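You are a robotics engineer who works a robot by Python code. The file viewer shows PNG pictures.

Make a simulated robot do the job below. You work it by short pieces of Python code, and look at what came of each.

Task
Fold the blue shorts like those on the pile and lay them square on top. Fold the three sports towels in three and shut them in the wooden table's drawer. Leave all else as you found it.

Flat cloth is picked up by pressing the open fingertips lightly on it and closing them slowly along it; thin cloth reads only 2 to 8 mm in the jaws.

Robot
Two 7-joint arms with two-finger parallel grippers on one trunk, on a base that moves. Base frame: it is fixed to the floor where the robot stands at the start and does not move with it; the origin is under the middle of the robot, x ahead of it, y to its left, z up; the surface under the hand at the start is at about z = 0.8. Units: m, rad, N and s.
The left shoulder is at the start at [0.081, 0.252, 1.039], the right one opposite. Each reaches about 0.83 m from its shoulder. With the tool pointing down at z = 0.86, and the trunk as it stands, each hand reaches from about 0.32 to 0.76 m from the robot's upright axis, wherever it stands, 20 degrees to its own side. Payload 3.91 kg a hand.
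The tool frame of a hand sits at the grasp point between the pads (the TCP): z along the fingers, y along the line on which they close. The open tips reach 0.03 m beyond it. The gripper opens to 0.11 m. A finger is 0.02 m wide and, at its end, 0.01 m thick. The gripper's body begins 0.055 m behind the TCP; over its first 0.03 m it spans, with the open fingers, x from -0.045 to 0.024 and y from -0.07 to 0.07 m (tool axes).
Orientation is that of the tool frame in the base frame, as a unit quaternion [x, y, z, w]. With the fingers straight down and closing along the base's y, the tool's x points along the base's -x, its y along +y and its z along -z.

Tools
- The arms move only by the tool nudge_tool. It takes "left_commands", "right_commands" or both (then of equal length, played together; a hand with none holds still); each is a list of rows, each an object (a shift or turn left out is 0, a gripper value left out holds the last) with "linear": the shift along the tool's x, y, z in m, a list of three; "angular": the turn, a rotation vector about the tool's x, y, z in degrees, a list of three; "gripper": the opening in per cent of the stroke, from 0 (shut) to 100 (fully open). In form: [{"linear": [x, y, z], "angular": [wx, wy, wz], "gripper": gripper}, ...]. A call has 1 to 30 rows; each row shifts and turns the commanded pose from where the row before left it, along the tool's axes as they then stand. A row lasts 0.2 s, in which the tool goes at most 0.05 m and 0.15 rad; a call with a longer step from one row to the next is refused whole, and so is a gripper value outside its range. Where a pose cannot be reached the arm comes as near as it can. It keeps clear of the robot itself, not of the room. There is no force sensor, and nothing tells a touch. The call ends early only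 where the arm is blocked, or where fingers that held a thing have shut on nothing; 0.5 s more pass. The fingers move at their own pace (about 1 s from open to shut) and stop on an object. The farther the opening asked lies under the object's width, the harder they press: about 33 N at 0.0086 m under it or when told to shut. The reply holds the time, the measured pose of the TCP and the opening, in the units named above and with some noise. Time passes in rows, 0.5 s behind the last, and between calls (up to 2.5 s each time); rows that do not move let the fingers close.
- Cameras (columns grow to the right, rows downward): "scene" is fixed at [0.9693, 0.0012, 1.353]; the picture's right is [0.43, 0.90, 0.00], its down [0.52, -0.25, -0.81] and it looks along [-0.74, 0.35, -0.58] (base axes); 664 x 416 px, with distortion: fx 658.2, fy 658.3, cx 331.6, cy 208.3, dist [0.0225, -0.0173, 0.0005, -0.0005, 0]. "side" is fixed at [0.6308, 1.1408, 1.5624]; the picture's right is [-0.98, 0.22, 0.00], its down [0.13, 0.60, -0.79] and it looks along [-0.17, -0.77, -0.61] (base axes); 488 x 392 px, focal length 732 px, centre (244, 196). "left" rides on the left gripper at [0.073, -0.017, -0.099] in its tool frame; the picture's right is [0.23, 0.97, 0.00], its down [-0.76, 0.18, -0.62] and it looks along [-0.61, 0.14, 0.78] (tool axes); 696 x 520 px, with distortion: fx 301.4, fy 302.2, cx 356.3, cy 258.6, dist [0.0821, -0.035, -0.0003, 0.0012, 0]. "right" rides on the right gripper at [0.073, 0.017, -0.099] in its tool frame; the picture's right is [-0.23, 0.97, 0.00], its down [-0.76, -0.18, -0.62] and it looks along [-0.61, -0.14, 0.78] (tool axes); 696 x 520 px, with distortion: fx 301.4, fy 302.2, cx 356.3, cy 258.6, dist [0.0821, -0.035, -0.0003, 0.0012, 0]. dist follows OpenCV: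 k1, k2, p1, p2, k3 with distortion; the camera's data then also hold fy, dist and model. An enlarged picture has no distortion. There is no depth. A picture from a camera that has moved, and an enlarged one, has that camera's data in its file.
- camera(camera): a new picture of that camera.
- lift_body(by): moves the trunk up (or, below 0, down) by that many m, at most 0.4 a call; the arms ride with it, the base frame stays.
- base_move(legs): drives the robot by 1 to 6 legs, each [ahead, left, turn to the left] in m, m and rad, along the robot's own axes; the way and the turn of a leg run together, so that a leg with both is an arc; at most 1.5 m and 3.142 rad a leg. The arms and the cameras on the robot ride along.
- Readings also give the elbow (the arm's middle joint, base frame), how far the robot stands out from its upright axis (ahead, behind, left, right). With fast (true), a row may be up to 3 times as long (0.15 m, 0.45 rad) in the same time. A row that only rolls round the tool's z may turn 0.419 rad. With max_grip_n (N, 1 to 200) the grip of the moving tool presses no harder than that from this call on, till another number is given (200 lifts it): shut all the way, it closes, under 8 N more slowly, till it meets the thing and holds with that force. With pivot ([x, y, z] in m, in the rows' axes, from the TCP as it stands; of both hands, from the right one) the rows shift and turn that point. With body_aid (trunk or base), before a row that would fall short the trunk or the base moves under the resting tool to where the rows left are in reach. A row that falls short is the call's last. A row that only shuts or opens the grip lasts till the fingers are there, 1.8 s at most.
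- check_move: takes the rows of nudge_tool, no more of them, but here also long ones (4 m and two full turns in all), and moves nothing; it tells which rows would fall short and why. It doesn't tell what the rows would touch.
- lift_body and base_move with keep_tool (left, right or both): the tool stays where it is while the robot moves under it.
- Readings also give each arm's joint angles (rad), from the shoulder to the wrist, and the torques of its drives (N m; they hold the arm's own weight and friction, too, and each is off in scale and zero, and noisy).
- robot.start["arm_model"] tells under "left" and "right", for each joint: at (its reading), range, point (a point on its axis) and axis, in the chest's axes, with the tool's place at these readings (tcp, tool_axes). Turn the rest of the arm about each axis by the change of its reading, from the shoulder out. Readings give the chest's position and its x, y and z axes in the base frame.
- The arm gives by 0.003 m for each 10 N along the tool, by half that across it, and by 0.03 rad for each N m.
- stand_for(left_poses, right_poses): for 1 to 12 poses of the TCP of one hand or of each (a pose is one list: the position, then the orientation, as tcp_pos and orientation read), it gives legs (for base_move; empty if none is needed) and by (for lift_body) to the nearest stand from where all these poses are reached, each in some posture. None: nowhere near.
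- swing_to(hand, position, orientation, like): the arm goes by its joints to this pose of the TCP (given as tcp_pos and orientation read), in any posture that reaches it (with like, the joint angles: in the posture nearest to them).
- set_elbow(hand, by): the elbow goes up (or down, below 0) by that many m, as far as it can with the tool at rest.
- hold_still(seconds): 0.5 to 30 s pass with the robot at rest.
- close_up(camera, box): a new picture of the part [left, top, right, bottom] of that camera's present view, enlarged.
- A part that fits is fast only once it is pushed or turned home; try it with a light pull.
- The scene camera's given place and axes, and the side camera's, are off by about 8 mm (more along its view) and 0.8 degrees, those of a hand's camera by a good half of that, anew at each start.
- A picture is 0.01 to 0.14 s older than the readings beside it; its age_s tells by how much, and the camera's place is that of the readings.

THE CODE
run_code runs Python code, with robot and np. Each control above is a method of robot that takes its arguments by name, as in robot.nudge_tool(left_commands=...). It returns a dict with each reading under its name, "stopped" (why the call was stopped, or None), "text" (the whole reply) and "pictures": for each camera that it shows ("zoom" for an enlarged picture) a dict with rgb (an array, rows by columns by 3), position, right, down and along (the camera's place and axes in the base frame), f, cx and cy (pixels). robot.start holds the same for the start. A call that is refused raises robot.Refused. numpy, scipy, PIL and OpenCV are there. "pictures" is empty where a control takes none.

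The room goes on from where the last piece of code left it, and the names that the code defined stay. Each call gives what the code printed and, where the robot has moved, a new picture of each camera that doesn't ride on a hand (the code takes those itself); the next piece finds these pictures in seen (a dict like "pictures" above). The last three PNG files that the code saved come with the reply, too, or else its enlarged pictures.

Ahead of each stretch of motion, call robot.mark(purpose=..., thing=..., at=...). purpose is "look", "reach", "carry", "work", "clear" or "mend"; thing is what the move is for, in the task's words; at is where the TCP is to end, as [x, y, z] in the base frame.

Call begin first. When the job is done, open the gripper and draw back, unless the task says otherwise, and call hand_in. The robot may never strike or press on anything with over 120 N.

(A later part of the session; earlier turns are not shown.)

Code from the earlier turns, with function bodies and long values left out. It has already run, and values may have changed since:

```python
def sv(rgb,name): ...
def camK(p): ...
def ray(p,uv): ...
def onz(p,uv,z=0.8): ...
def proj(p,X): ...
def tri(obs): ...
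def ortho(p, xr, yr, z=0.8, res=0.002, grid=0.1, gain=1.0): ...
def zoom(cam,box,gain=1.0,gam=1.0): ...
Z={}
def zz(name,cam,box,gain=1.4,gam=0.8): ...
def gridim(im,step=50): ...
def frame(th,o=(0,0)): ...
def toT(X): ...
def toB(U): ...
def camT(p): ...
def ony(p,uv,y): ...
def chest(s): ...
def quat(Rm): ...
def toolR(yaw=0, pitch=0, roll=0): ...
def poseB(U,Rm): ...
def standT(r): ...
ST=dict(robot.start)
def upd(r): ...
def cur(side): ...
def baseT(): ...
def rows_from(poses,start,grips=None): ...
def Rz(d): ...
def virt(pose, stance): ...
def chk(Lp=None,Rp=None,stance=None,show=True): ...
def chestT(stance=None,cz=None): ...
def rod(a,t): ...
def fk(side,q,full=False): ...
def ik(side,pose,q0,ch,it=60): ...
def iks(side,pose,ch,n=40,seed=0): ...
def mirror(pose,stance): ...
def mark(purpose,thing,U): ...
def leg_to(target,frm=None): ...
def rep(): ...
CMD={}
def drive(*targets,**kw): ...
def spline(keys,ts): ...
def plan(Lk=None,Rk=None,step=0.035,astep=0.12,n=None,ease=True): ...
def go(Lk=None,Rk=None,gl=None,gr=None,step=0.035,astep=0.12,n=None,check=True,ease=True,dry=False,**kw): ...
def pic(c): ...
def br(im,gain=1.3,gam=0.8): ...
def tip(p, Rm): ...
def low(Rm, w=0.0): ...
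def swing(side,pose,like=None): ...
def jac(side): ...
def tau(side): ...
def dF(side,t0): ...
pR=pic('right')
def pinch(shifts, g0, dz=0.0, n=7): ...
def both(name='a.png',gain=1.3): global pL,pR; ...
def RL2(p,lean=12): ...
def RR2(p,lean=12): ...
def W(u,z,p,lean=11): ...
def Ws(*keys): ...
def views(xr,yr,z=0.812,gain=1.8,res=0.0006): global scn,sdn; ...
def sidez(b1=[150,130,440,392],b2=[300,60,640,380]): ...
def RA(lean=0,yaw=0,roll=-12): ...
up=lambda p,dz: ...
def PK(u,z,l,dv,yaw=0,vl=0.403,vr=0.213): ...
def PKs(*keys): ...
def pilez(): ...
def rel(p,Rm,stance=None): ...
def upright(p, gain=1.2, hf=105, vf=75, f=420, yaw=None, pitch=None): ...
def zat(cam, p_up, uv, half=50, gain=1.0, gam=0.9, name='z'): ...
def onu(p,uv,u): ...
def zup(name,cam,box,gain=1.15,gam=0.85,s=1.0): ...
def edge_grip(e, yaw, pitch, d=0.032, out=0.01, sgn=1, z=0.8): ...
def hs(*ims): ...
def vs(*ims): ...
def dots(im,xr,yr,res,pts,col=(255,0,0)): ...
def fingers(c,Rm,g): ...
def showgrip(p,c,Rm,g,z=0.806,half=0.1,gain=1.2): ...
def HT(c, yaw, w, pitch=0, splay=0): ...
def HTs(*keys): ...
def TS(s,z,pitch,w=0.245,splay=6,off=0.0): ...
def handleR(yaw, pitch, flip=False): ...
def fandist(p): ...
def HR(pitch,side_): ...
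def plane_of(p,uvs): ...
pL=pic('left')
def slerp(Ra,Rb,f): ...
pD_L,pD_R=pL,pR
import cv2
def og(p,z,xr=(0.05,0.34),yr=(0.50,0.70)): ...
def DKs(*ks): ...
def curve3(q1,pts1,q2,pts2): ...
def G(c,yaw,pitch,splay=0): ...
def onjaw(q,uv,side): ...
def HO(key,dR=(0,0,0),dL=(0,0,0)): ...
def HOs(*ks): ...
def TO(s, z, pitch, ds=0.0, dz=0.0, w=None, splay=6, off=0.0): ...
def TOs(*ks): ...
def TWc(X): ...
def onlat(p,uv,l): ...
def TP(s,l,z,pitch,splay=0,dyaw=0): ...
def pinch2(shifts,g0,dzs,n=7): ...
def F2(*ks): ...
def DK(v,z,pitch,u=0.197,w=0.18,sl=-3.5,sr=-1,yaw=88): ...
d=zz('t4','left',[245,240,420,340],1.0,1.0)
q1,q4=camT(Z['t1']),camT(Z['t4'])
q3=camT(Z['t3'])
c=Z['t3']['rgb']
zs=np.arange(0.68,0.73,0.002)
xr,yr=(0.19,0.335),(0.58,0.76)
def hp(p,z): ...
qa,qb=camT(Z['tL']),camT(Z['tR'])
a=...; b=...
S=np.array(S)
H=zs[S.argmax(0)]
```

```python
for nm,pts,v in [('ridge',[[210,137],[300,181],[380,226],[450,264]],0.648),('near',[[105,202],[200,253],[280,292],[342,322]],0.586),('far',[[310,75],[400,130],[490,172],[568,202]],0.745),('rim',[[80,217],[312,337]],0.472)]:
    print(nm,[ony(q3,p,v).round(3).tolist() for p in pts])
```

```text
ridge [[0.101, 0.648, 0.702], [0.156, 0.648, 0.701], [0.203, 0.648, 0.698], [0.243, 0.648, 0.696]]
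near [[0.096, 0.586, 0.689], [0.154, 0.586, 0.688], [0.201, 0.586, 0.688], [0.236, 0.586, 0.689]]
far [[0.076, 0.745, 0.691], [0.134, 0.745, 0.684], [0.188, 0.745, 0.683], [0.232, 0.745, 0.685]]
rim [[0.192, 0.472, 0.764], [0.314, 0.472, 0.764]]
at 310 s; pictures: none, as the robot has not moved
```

```python
gL,gR=DK(0.5955,0.687,9,yaw=89.5)
mark('mend','orange sports towel',gR[0])
t0={s:tau(s) for s in ('left','right')}
go([up(gL,0.06),up(gL,0.02),gL],[up(gR,0.06),up(gR,0.02),gR],gl=[58,37,37,37],gr=[58,37,37,37],step=0.024)
print([dF(s,t0[s]).round(1) for s in t0]); both()
a=zz('t1','right',[240,130,460,310],1.3,0.8); b=zz('t2','left',[230,60,450,300],1.5,0.7); sv(np.hstack([b,a]),'z1.png')
```

```text
left err mm [-1.   0.6  0. ] deg 0.09 w 0.0403 N 7
right err mm [ 0.5 -0.9  0.8] deg 0.22 w 0.0409 N 7
[array([-0.1,  5.6, -1. ]), array([-5.4,  7.8, -6.2])]
at 312 s; pictures: scene, side, a.png, z1.png
```

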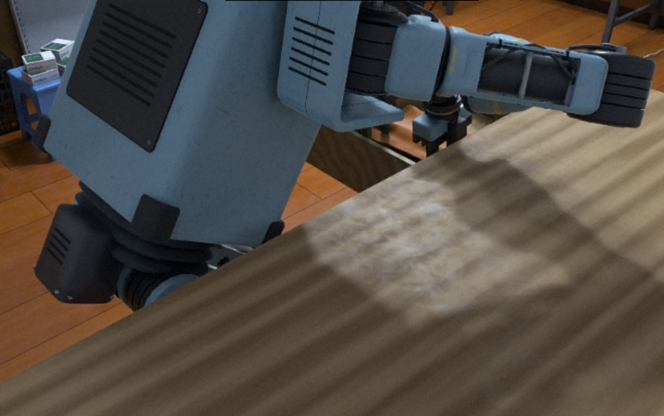

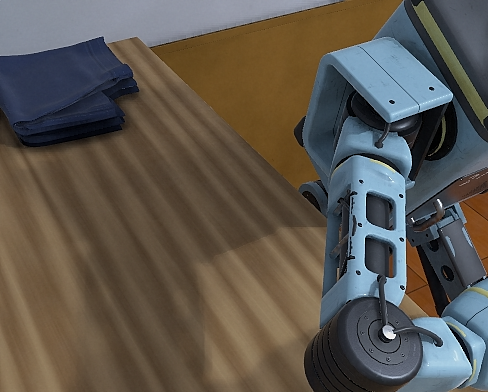

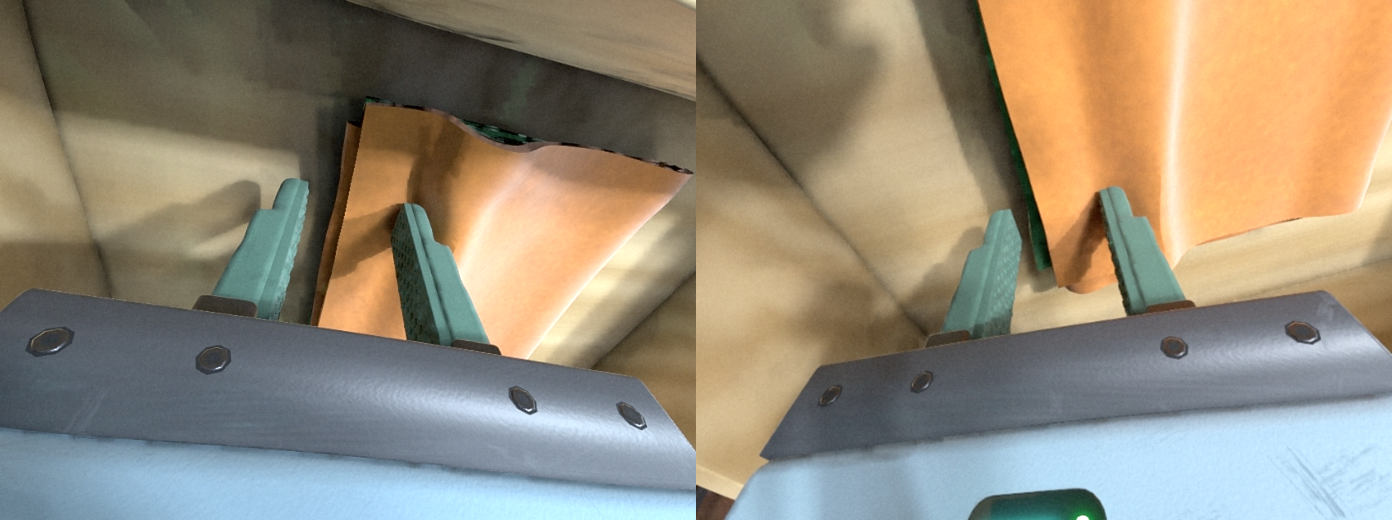

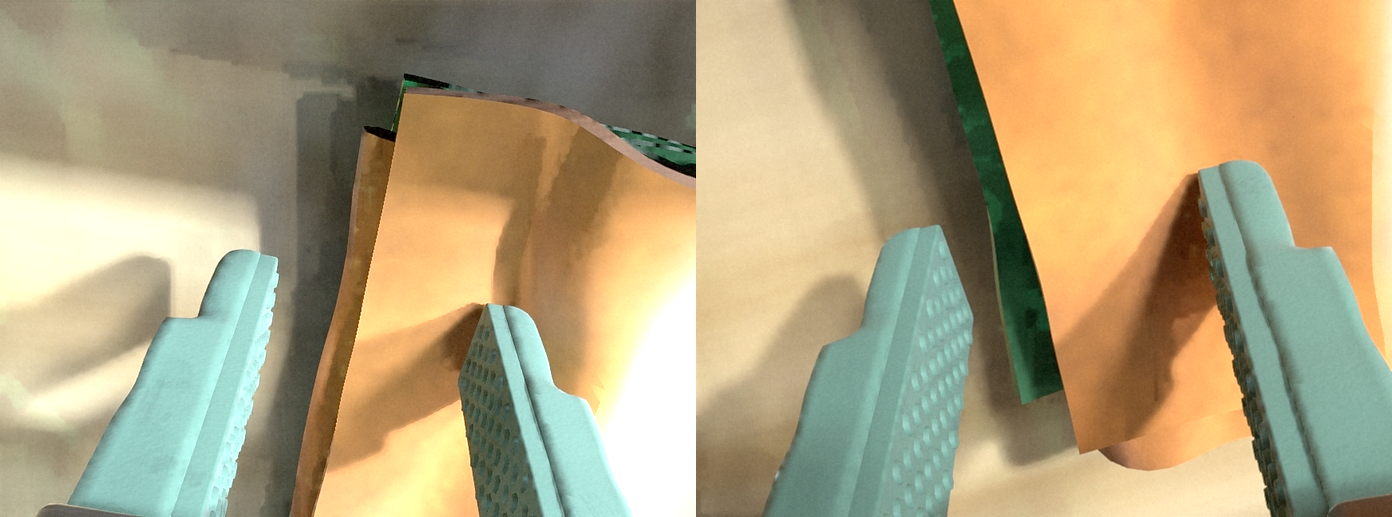

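```python
qn=camT(Z['t1']); qm=camT(Z['t2'])
print('green corner',tri([(qn,[1023-696,403]),(q1,[79,329])]))
print('green kink',tri([(qn,[987-696,207]),(q1,[38,170])]))
print('left green corner',tri([(qm,[405,75]),(pD_L if False else q4,[0,0])]) if False else onz(qm,[[405,75],[363,127],[403,93]],0.68).round(4))
for s in ('left','right'):
    p,Rm=cur(s); w=ST[s+'_width']; print(s,'outer',(p+0.03*Rm[:,2]-w/2*Rm[:,1]).round(4),'inner',(p+0.03*Rm[:,2]+w/2*Rm[:,1]).round(4))
for z in (0.675,0.68,0.685): print(z,onz(qn,[[1005-696,300],[1030-696,290],[1100-696,452]],z).round(4).tolist(), onz(qm,[[335,300],[358,300]],z).round(4).tolist())
```

```text
green corner (array([0.32596214, 0.57658573, 0.67914314]), [0.0006766756946277016, 0.000676675694627909])
green kink (array([0.27581304, 0.58391372, 0.69012589]), [0.00018079962609076394, 0.00018079962609065183])
left green corner [[0.0576 0.5905 0.68  ]
 [0.0679 0.5846 0.68  ]
 [0.0606 0.5909 0.68  ]]
left outer [0.1059 0.5769 0.6839] inner [0.1062 0.6167 0.6902]
right outer [0.2874 0.5736 0.6846] inner [0.2877 0.614  0.6909]
0.675 [[0.3034, 0.5804, 0.675], [0.3029, 0.5855, 0.675], [0.3494, 0.5893, 0.675]] [[0.1069, 0.5868, 0.675], [0.1061, 0.5921, 0.675]]
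0.68 [[0.3002, 0.5808, 0.68], [0.2996, 0.5857, 0.68], [0.3445, 0.5894, 0.68]] [[0.1045, 0.5858, 0.68], [0.1038, 0.591, 0.68]]
0.685 [[0.2969, 0.5812, 0.685], [0.2964, 0.586, 0.685], [0.3396, 0.5895, 0.685]] [[0.1022, 0.5848, 0.685], [0.1015, 0.5898, 0.685]]
at 312 s; pictures: none, as the robot has not moved
```

```python
pinch2({'left':np.array([0,0.016,-0.002]),'right':np.array([0,0.016,-0.002])},37,{'left':-0.001,'right':-0.0005},n=7)
both('a0.png')
```

```text
left err mm [-0.5 -0.1 -0.1] w 0.0 None
right err mm [0.3 0.1 0.5] w 0.0088 None
at 314 s; pictures: scene, side, a0.png
```

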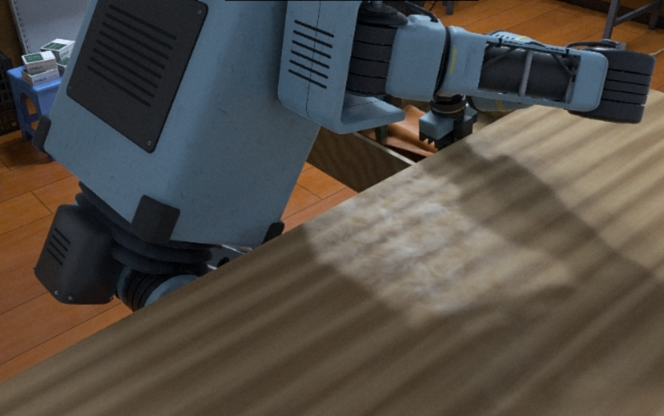

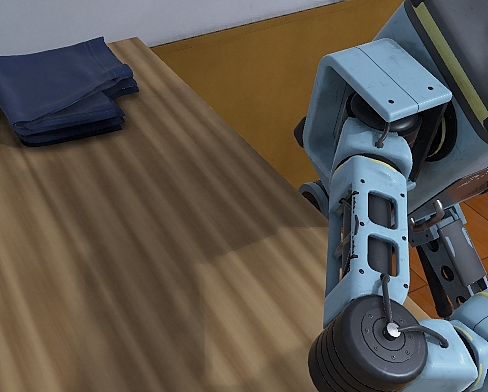

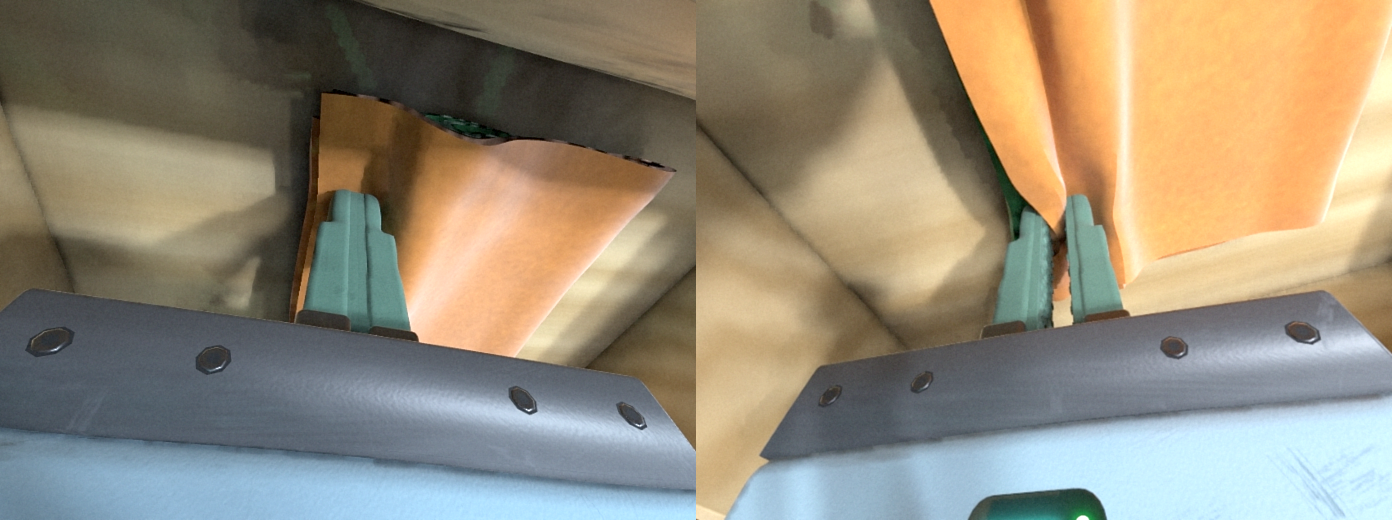

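```python
a=zz('t1','right',[270,130,450,310],1.6,0.6); b=zz('t2','left',[280,70,540,260],1.6,0.6); sv(np.hstack([b,a]),'z1.png')
print(tri([(camT(Z['t2']),[0,0]),(qm,[405,75])])[0] if False else '')
print('left flap corner',tri([(pL,[322,94]),(qm,[403,93])]))
```

```text
left flap corner (array([0.05698659, 0.58527661, 0.70408976]), [0.0001021088280132562, 0.00010210882801324924])
at 314 s; pictures: z1.png
```

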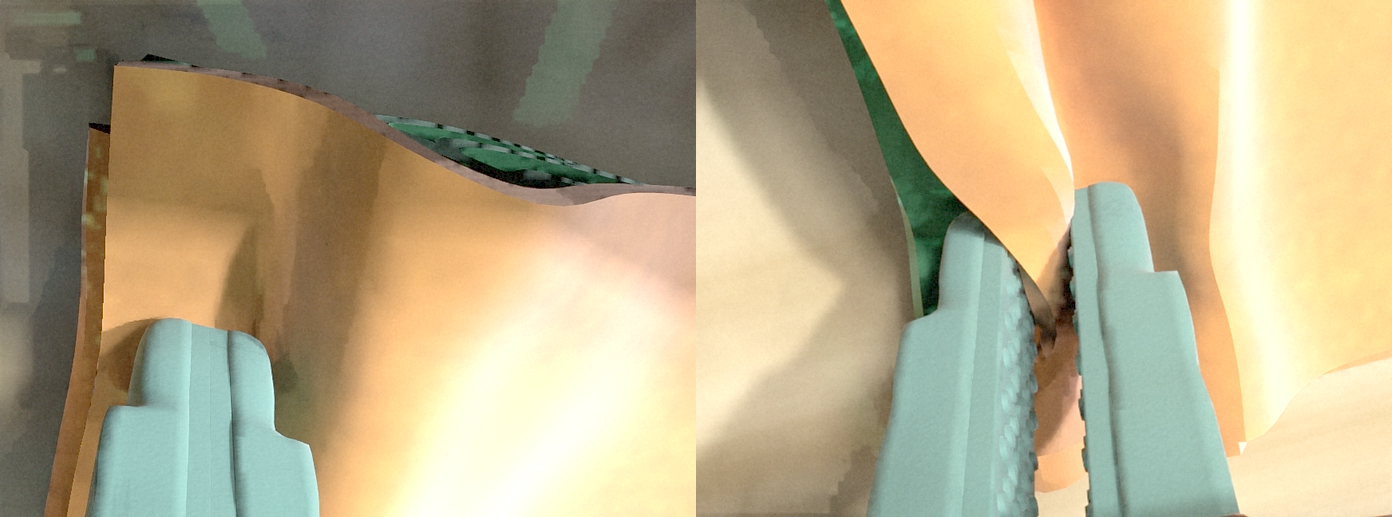

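```python
pr,Rr=CMD['right']; pl_,Rl=CMD['left']
go([(pl_+[0,-0.002,0.014],Rl),(pl_+[0,-0.010,0.03],Rl)],[(pr+[0,0,0.016],Rr),(pr+[-0.002,0.004,0.036],Rr)],gl=[0,20,44],n=4)
both()
a=zz('t1','right',[200,0,450,310],1.6,0.6); b=zz('t2','left',[260,40,560,300],1.6,0.6); sv(np.hstack([b,a]),'z1.png')
```

```text
left err mm [ 0.2  0.1 -0.4] deg 0.12 w 0.0479 N 4
right err mm [ 0.1 -0.3  0.8] deg 0.22 w 0.0088 N 4
at 315 s; pictures: scene, side, a.png, z1.png
```

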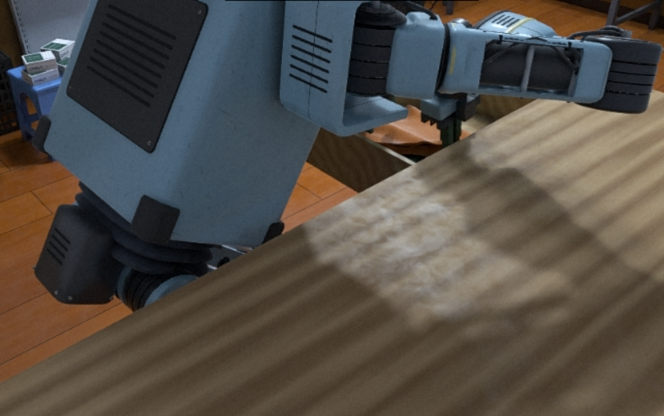

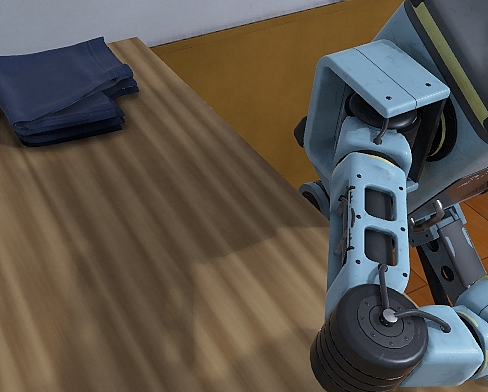

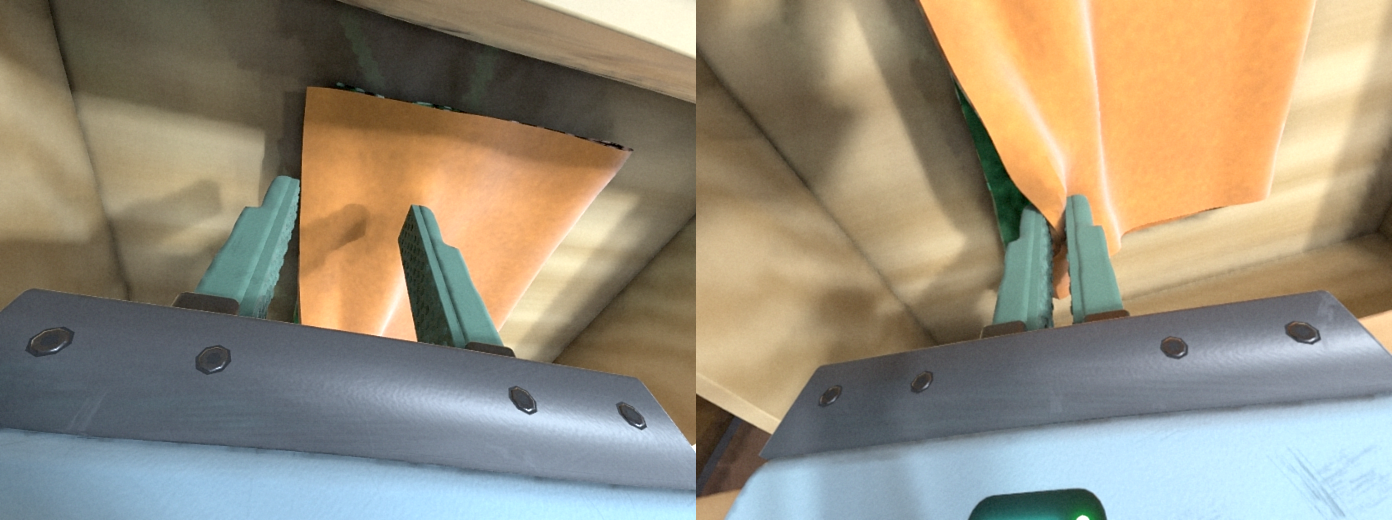

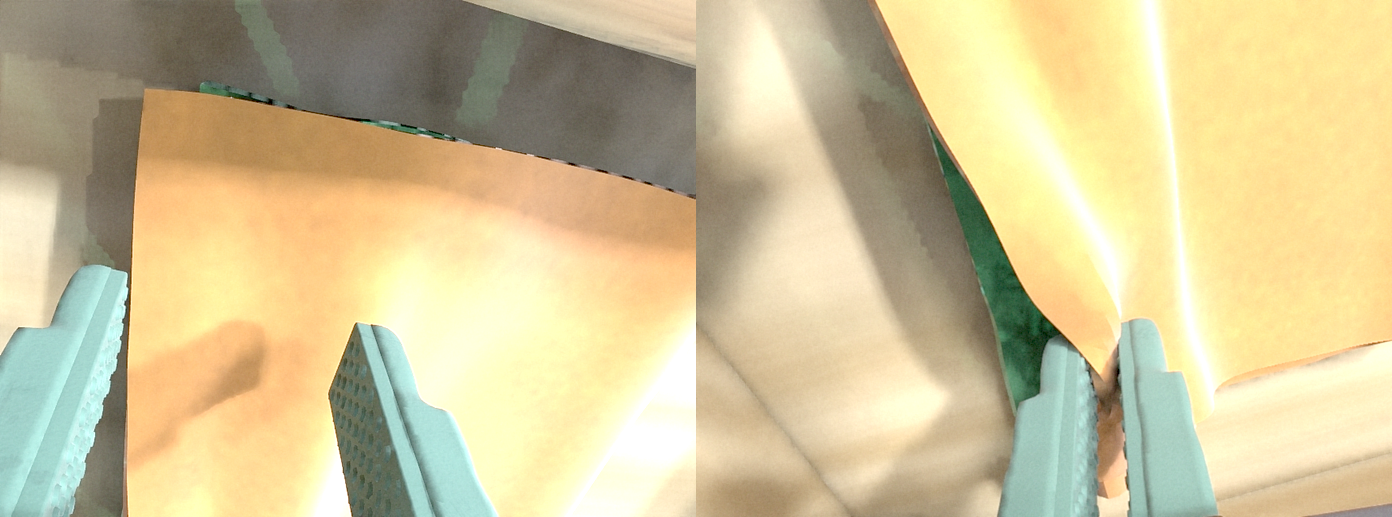

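```python
c=zz('t3','scene',[350,90,490,180],1.6,0.7); sv(gridim(c),'z1.png'); q3=camT(Z['t3'])
print(onz(pL,[[307,87],[301,200],[632,151]],0.685).round(4))
```

```text
[[0.0633 0.574  0.685 ]
 [0.1177 0.5772 0.685 ]
 [0.0606 0.7657 0.685 ]]
at 315 s; pictures: z1.png
```

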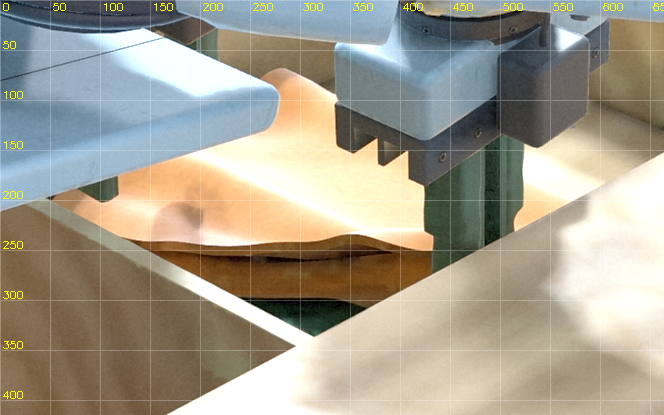

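```python
_,k=DK(0.606,0.745,22,u=0.192,yaw=90,sr=-1)
go(Rk=[k],step=0.012)
both()
c=zz('t3','scene',[350,90,490,180],1.6,0.7); a=zz('t1','right',[300,60,620,310],1.0,1.0); sv(np.hstack([cv2.resize(c,(827,517)),a]),'z1.png')
```

```text
right err mm [ 0.5 -0.3  1.3] deg 0.2 w 0.0088 N 3
at 317 s; pictures: scene, side, a.png, z1.png
```

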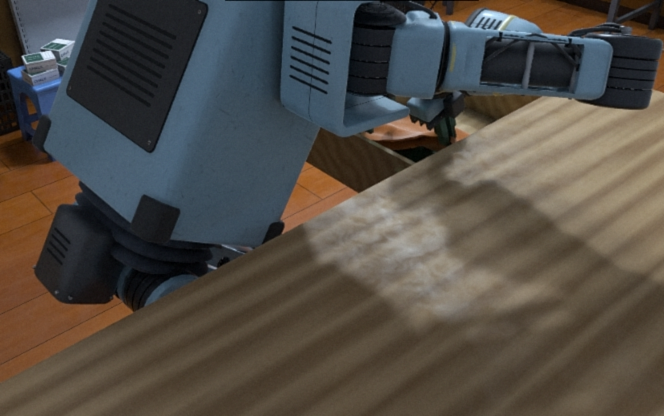

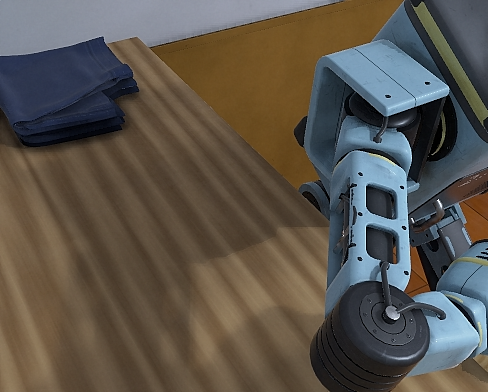

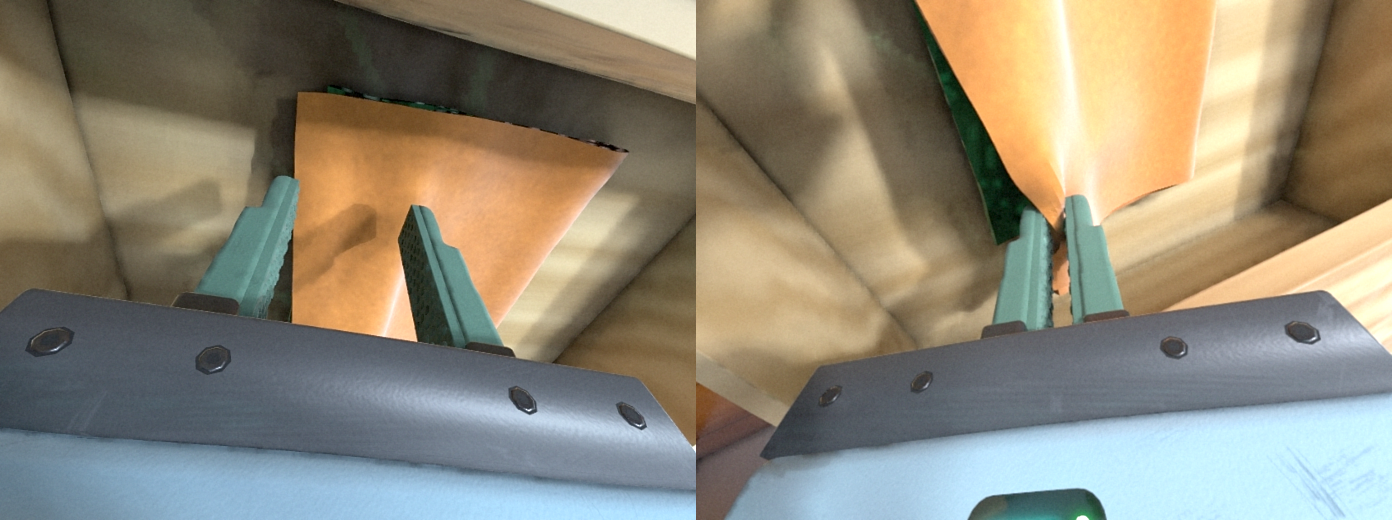

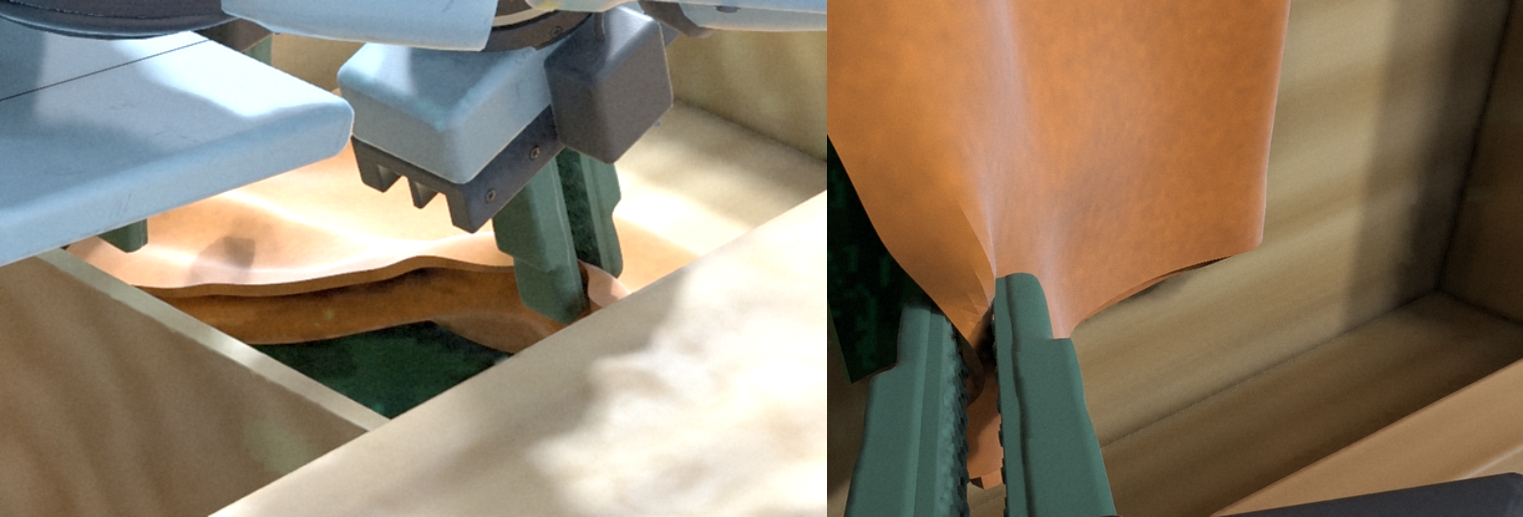

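```python
print(onz(pR,[[1194-696,178],[1216-696,0]],0.685).round(3))
R_=lambda v,z,p,u=0.196: DK(v,z,p,u=u,yaw=90,sr=-1)[1]
go(Rk=[R_(0.602,0.72,22,0.194),R_(0.600,0.698,22),R_(0.588,0.70,22),R_(0.578,0.73,18),R_(0.585,0.78,12)],dry=True)
go(Rk=[R_(0.602,0.72,22,0.194),R_(0.600,0.698,22)],step=0.014)
both('a0.png')
go(Rk=[R_(0.596,0.699,22),R_(0.590,0.702,22)],gr=[8,25,42],n=4)
both()
```

```text
[[0.339 0.742 0.685]
 [0.23  0.748 0.685]]
CHECK 5 every row is in reach
right err mm [ 1.  -0.2  0.8] deg 0.12 w 0.0088 N 4
right err mm [0.6 0.3 0.4] deg 0.19 w 0.0465 N 4
at 319 s; pictures: scene, side, a0.png, a.png
```

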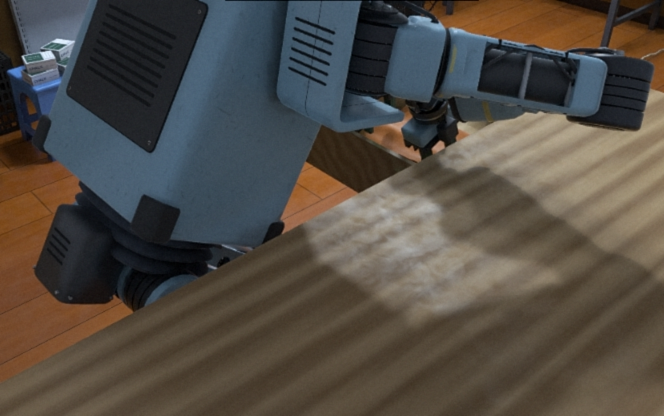

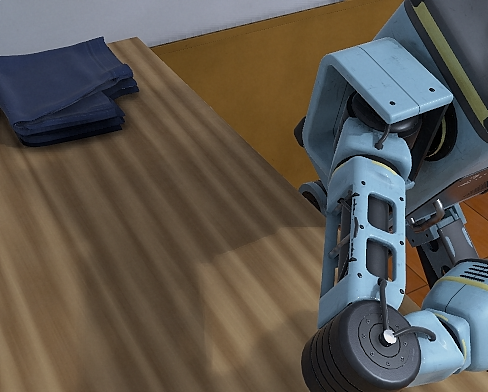

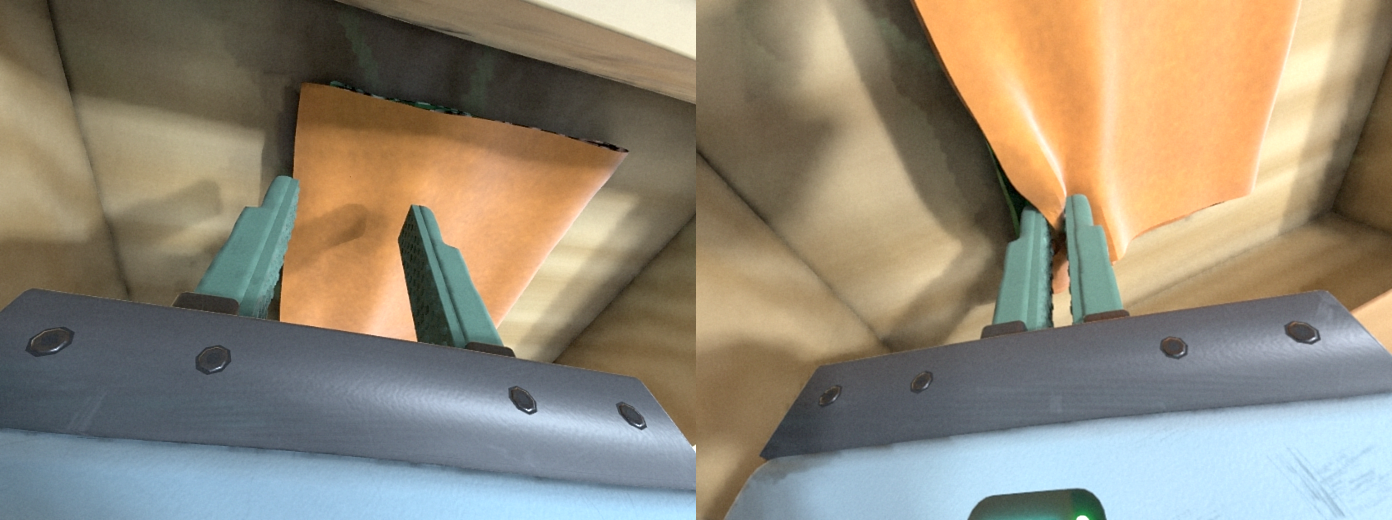

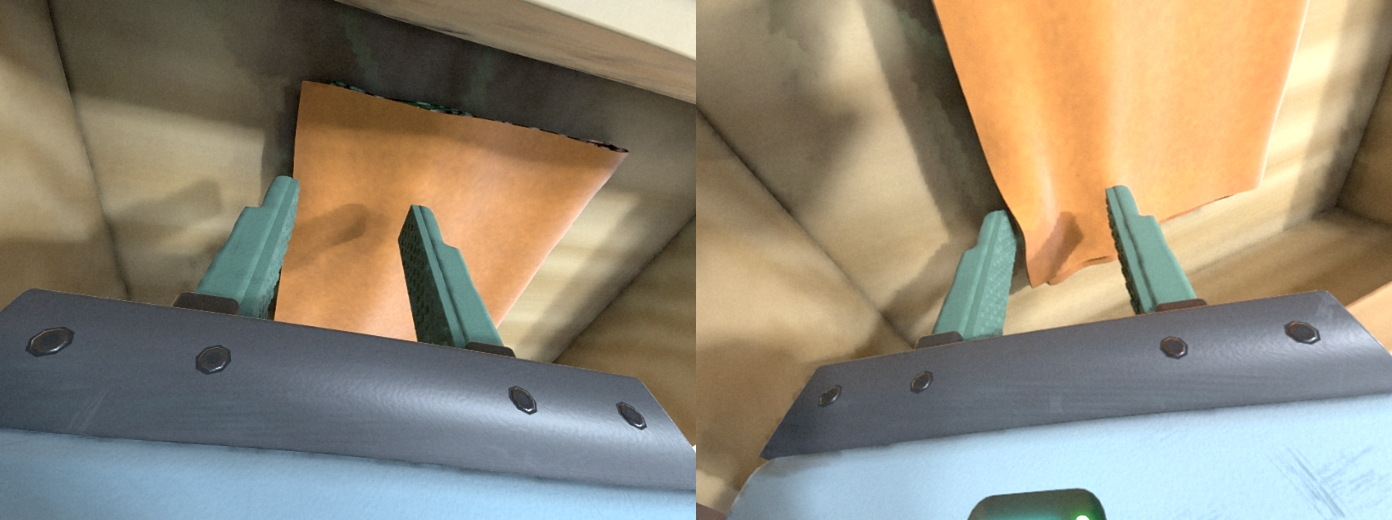

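```python
mark('clear','orange sports towel',[0.286,0.61,0.88])
L_=lambda v,z,p: DK(v,z,p,yaw=90)[0]
go([L_(0.598,0.745,10),L_(0.605,0.79,10),L_(0.62,0.85,12)],[R_(0.578,0.725,19),R_(0.585,0.78,14),R_(0.62,0.85,12)],step=0.028)
both()
sv(np.hstack([ortho(p,(0.0,0.42),(0.5,0.88),z=0.688,res=0.0007,grid=0.025) for p in (pL,pR)]),'o.png')
a=zz('t1','right',[255,90,475,220],1.0,1.0); d=zz('t4','left',[235,240,410,340],1.0,1.0); sv(np.hstack([a,d]),'z1.png')
```

```text
left err mm [-0.6  0.6 -0.4] deg 0.11 w 0.0479 N 6
right err mm [ 0.5 -0.3  0.8] deg 0.29 w 0.0465 N 6
at 321 s; pictures: scene, side, a.png, o.png, z1.png
```

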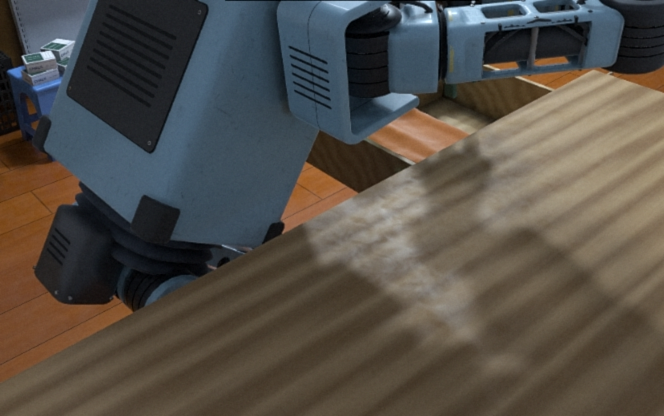

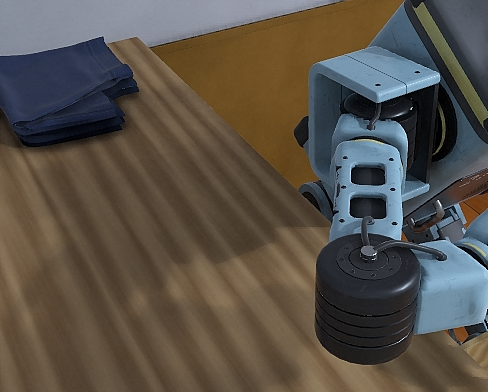

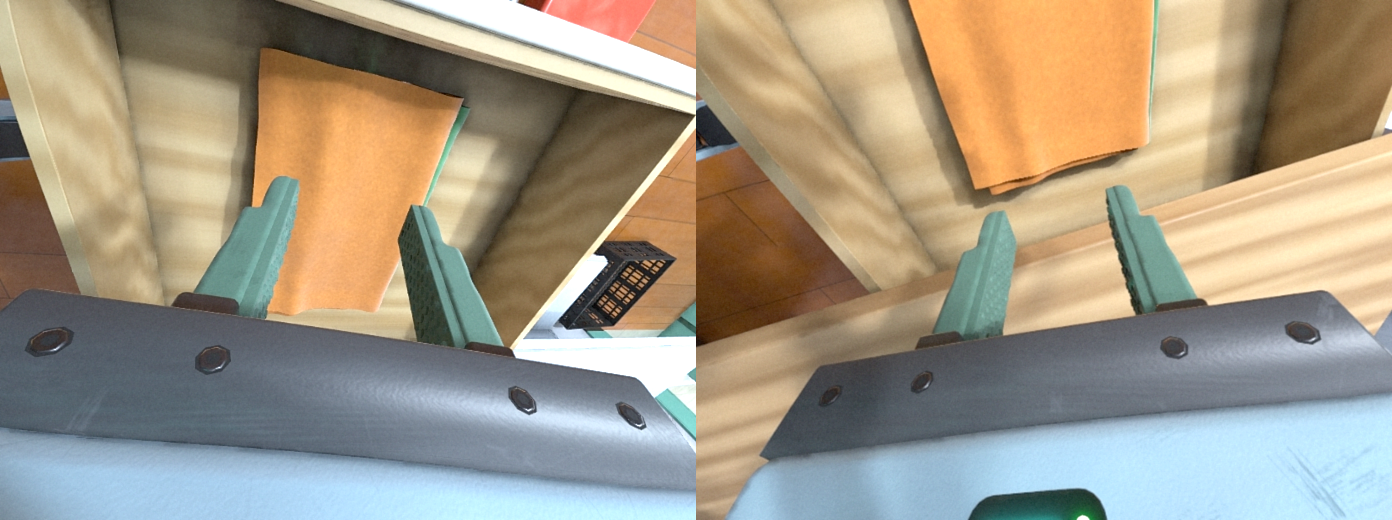

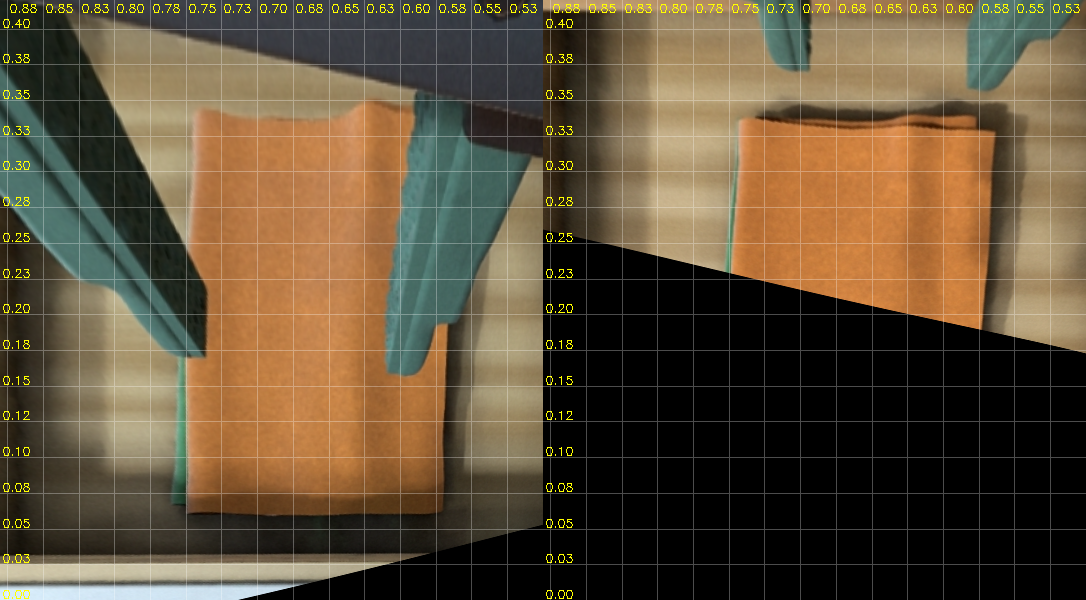

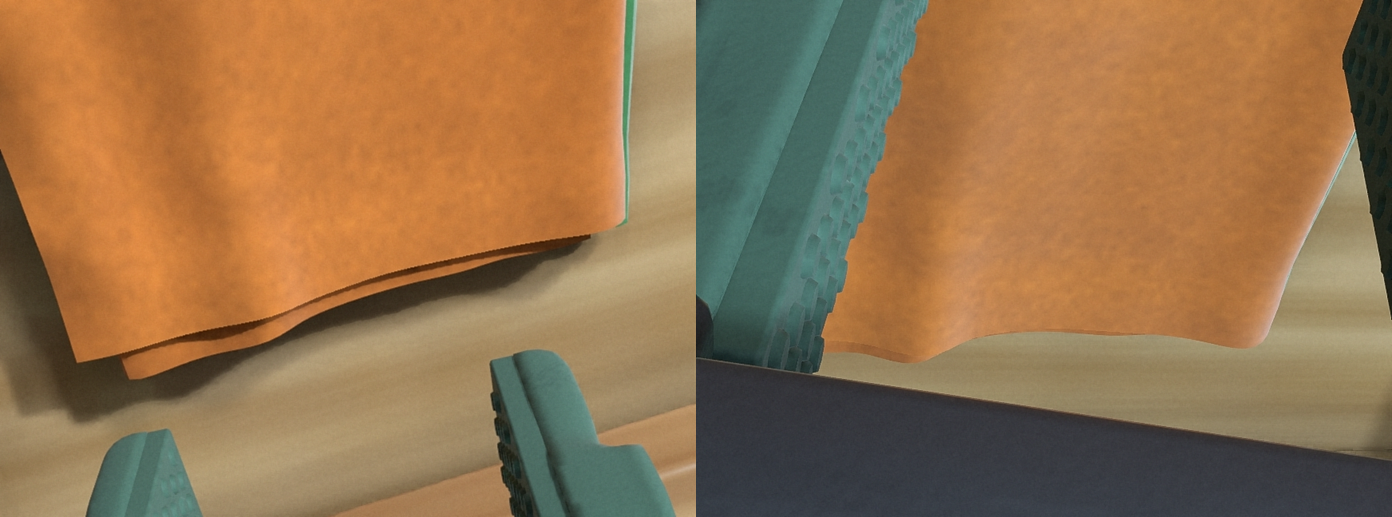

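```python
print([k for k in Z])
w1,w2=camT(Z['w1']),camT(Z['w2']); print(w1['position'],w2['position'])
sv(np.hstack([gridim(cv2.resize(np.clip(np.array(w1['rgb'])*1.25,0,255).astype(np.uint8),None,fx=1,fy=1)),gridim(np.clip(np.array(w2['rgb'])*1.25,0,255).astype(np.uint8))]),'z1.png')
for nm,a,b in [('under corner',[464,116],[493,128]),('fold',[560,76],[612,90]),('bend1',[412,168],[424,190]),('bend2',[440,240],[452,290]),('bend3',[300,222],[283,252]),('bend4',[300,283],[292,322]),('end',[283,245],[262,273]),('lobe top',[238,223],[207,242]),('lobe l',[146,315],[90,345]),('lobe2',[126,365],[63,398]),('pt',[336,320],[322,366])]:
    X,e=tri([(w1,a),(w2,b)]); print(nm,X.round(3),round(e[0],4))
sv(np.hstack([ortho(p,(0.70,1.08),(-0.58,-0.18),z=0.82,res=0.0007,grid=0.05,gain=1.2) for p in (w1,w2)]),'o.png')
```

```text
['l1', 'r1', 's1', 's2', 's3', 's4', 'p1', 'p2', 'p3', 'w', 'w1', 'w2', 'w3', 'f', 'x1', 'x2', 'x3', 'x4', 'z', 'd1', 'd2', 'gl1', 'gr1', 'dr', 'oL', 'oR', 'g1', 'g2', 'oR2', 'oL2', 'oS', 'oR3', 't1', 't2', 't3', 't4', 'tL', 'tR']
[0.5344698  0.07940581 1.2032    ] [0.59292254 0.06948227 1.1435    ]
under corner [ 1.017 -0.321  0.779] 0.0001
fold [ 1.062 -0.31   0.792] 0.0001
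bend1 [ 0.962 -0.319  0.803] 0.0003
bend2 [ 0.924 -0.315  0.861] 0.0002
bend3 [ 0.874 -0.301  0.825] 0.0002
bend4 [ 0.883 -0.347  0.823] 0.0022
end [ 0.879 -0.327  0.809] 0.0002
lobe top [ 0.86  -0.31   0.797] 0.0006
lobe l [ 0.799 -0.339  0.806] 0.0003
lobe2 [ 0.791 -0.378  0.798] 0.0006
pt [ 0.9   -0.378  0.829] 0.0
at 321 s; pictures: z1.png, o.png
```

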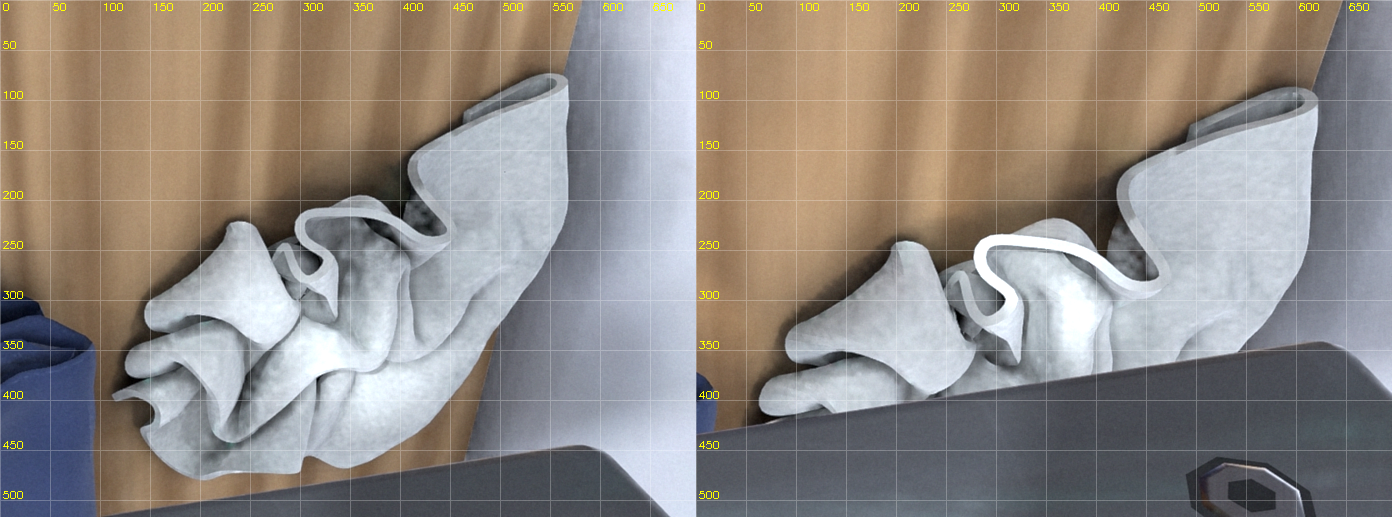

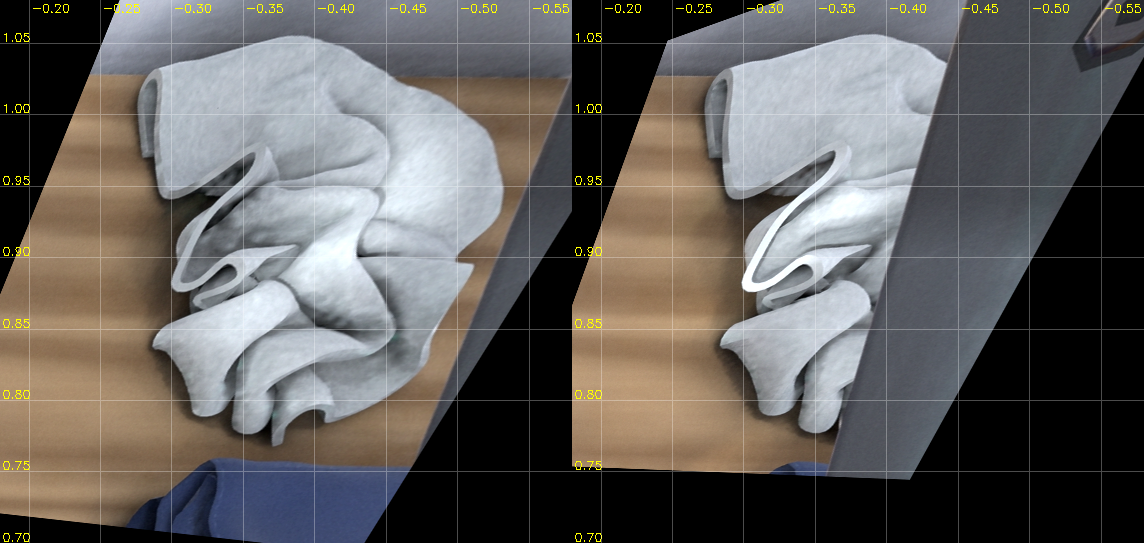

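```python
ims=[]
for k in ['w','w3','x1','x2','x3','x4']:
    im=np.array(Z[k]['rgb']).astype(np.uint8); im=cv2.resize(im,(464,346)); cv2.putText(im,k+str(camT(Z[k])['position'].round(2)),(5,20),0,0.6,(255,255,0),2); ims.append(im)
sv(np.vstack([np.hstack(ims[:3]),np.hstack(ims[3:])]),'z1.png')
```

```text
at 321 s; pictures: z1.png
```

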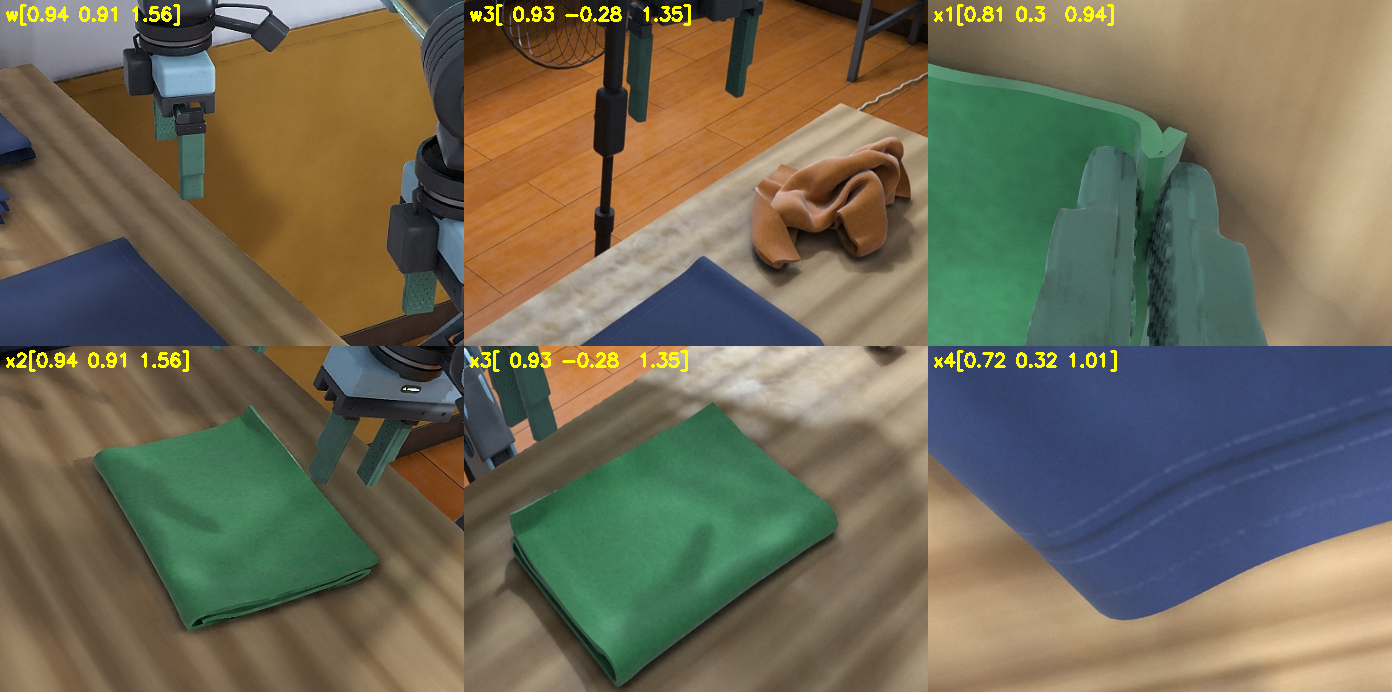

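```python
cands=[]
def visit(nm,o,depth=0):
    if isinstance(o,dict):
        if 'rgb' in o and 'position' in o: cands.append((nm,o))
        elif depth<2:
            for k,v in o.items(): visit(nm+'.'+str(k),v,depth+1)
    elif isinstance(o,(list,tuple)) and depth<2 and len(o)<10:
        for i,v in enumerate(o): visit(nm+'[%d]'%i,v,depth+1)
for nm,o_ in list(globals().items()):
    if nm not in ('cands',): visit(nm,o_)
seenp=set(); keep=[]
for nm,p in cands:
    for tag,q in (('asis',p),('T',None)):
        try: q=p if tag=='asis' else camT(p)
        except Exception as e: continue
        X=np.array([[0.85,-0.42,0.82]]); d=(X[0]-np.array(q['position']))@np.array(q['along'])
        uv=proj(q,X).reshape(-1); H,W=np.array(q['rgb']).shape[:2]
        key=(tuple(np.round(q['position'],3)),round(float(q['f'])))
        if d>0.05 and 0<uv[0]<W and 0<uv[1]<H and key not in seenp:
            px=np.array(q['rgb'])[int(uv[1]),int(uv[0])]
            seenp.add(key); keep.append((nm,tag,q)); print(nm,tag,np.round(q['position'],2),uv.round(),px,round(float(q['f'])))
```

```text
P.right asis [0.36 0.07 1.06] [155. 435.] [34 41 45] 301
P.right T [ 0.36 -0.04  1.06] [313. 437.] [ 97 120 136] 301
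Z.w1 T [0.53 0.08 1.2 ] [241. 399.] [35 36 38] 1060
Z.w2 T [0.59 0.07 1.14] [203. 447.] [69 72 80] 1173
uR T [-0.32  0.46  1.09] [1066.  314.] [0 0 0] 420
pOL T [0.58 0.63 1.03] [381. 511.] [113 159 187] 301
pOR asis [0.46 0.6  1.03] [129. 468.] [158 202 230] 301
pOR T [0.61 0.44 1.03] [222. 467.] [164 208 238] 301
at 321 s; pictures: none, as the robot has not moved
```

```python
gA=G([0.785,-0.385,0.805],45,0); gB=G([0.885,-0.485,0.805],40,4,8)
for st in [(0.235,-0.2,0),(0.235,-0.2,-5),(0.235,-0.17,-5),(0.235,-0.17,-10),(0.235,-0.22,0),(0.235,-0.23,-4)]:
    hang=[rel(*p,st) for p in HT([0.70,-0.12,1.325],0,0.225,58,8)]
    print(st,end=' '); chk([up(gA,0.16),gA,up(gA,0.08),hang[0]],[up(gB,0.16),gB,up(gB,0.08),hang[1]],st)
```

```text
(0.235, -0.2, 0) left hand would fall short: row 1, 2, 3, 4 (row 1: the arm would meet the robot's body; short by 0.095 m and 0.297 rad; another posture of the arm reaches the last pose; with body_aid the robot looks for a place from which the rows are in reach)
(0.235, -0.2, -5) left hand would fall short: row 1, 2, 3, 4 (row 1: the arm would meet the robot's body; short by 0.057 m and 0.209 rad; another posture of the arm reaches the last pose; with body_aid the robot looks for a place from which the rows are in reach)
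(0.235, -0.17, -5) left hand would fall short: row 1, 2, 3, 4 (row 1: the arm would meet the robot's body; short by 0.085 m and 0.297 rad; another posture of the arm reaches the last pose; with body_aid the robot looks for a place from which the rows are in reach)
(0.235, -0.17, -10) left hand would fall short: row 1, 2, 3, 4 (row 1: the arm would meet the robot's body; short by 0.045 m and 0.192 rad; another posture of the arm reaches the last pose; with body_aid the robot looks for a place from which the rows are in reach)
(0.235, -0.22, 0) left hand would fall short: row 1, 2, 3, 4 (row 1: the arm would meet the robot's body; short by 0.077 m and 0.262 rad; another posture of the arm reaches the last pose; with body_aid the robot looks for a place from which the rows are in reach)
(0.235, -0.23, -4) left hand would fall short: row 1, 2, 3, 4 (row 1: the arm would meet the robot's body; short by 0.036 m and 0.14 rad; another posture of the arm reaches the last pose; with body_aid the robot looks for a place from which the rows are in reach)
at 321 s; pictures: scene, side
```

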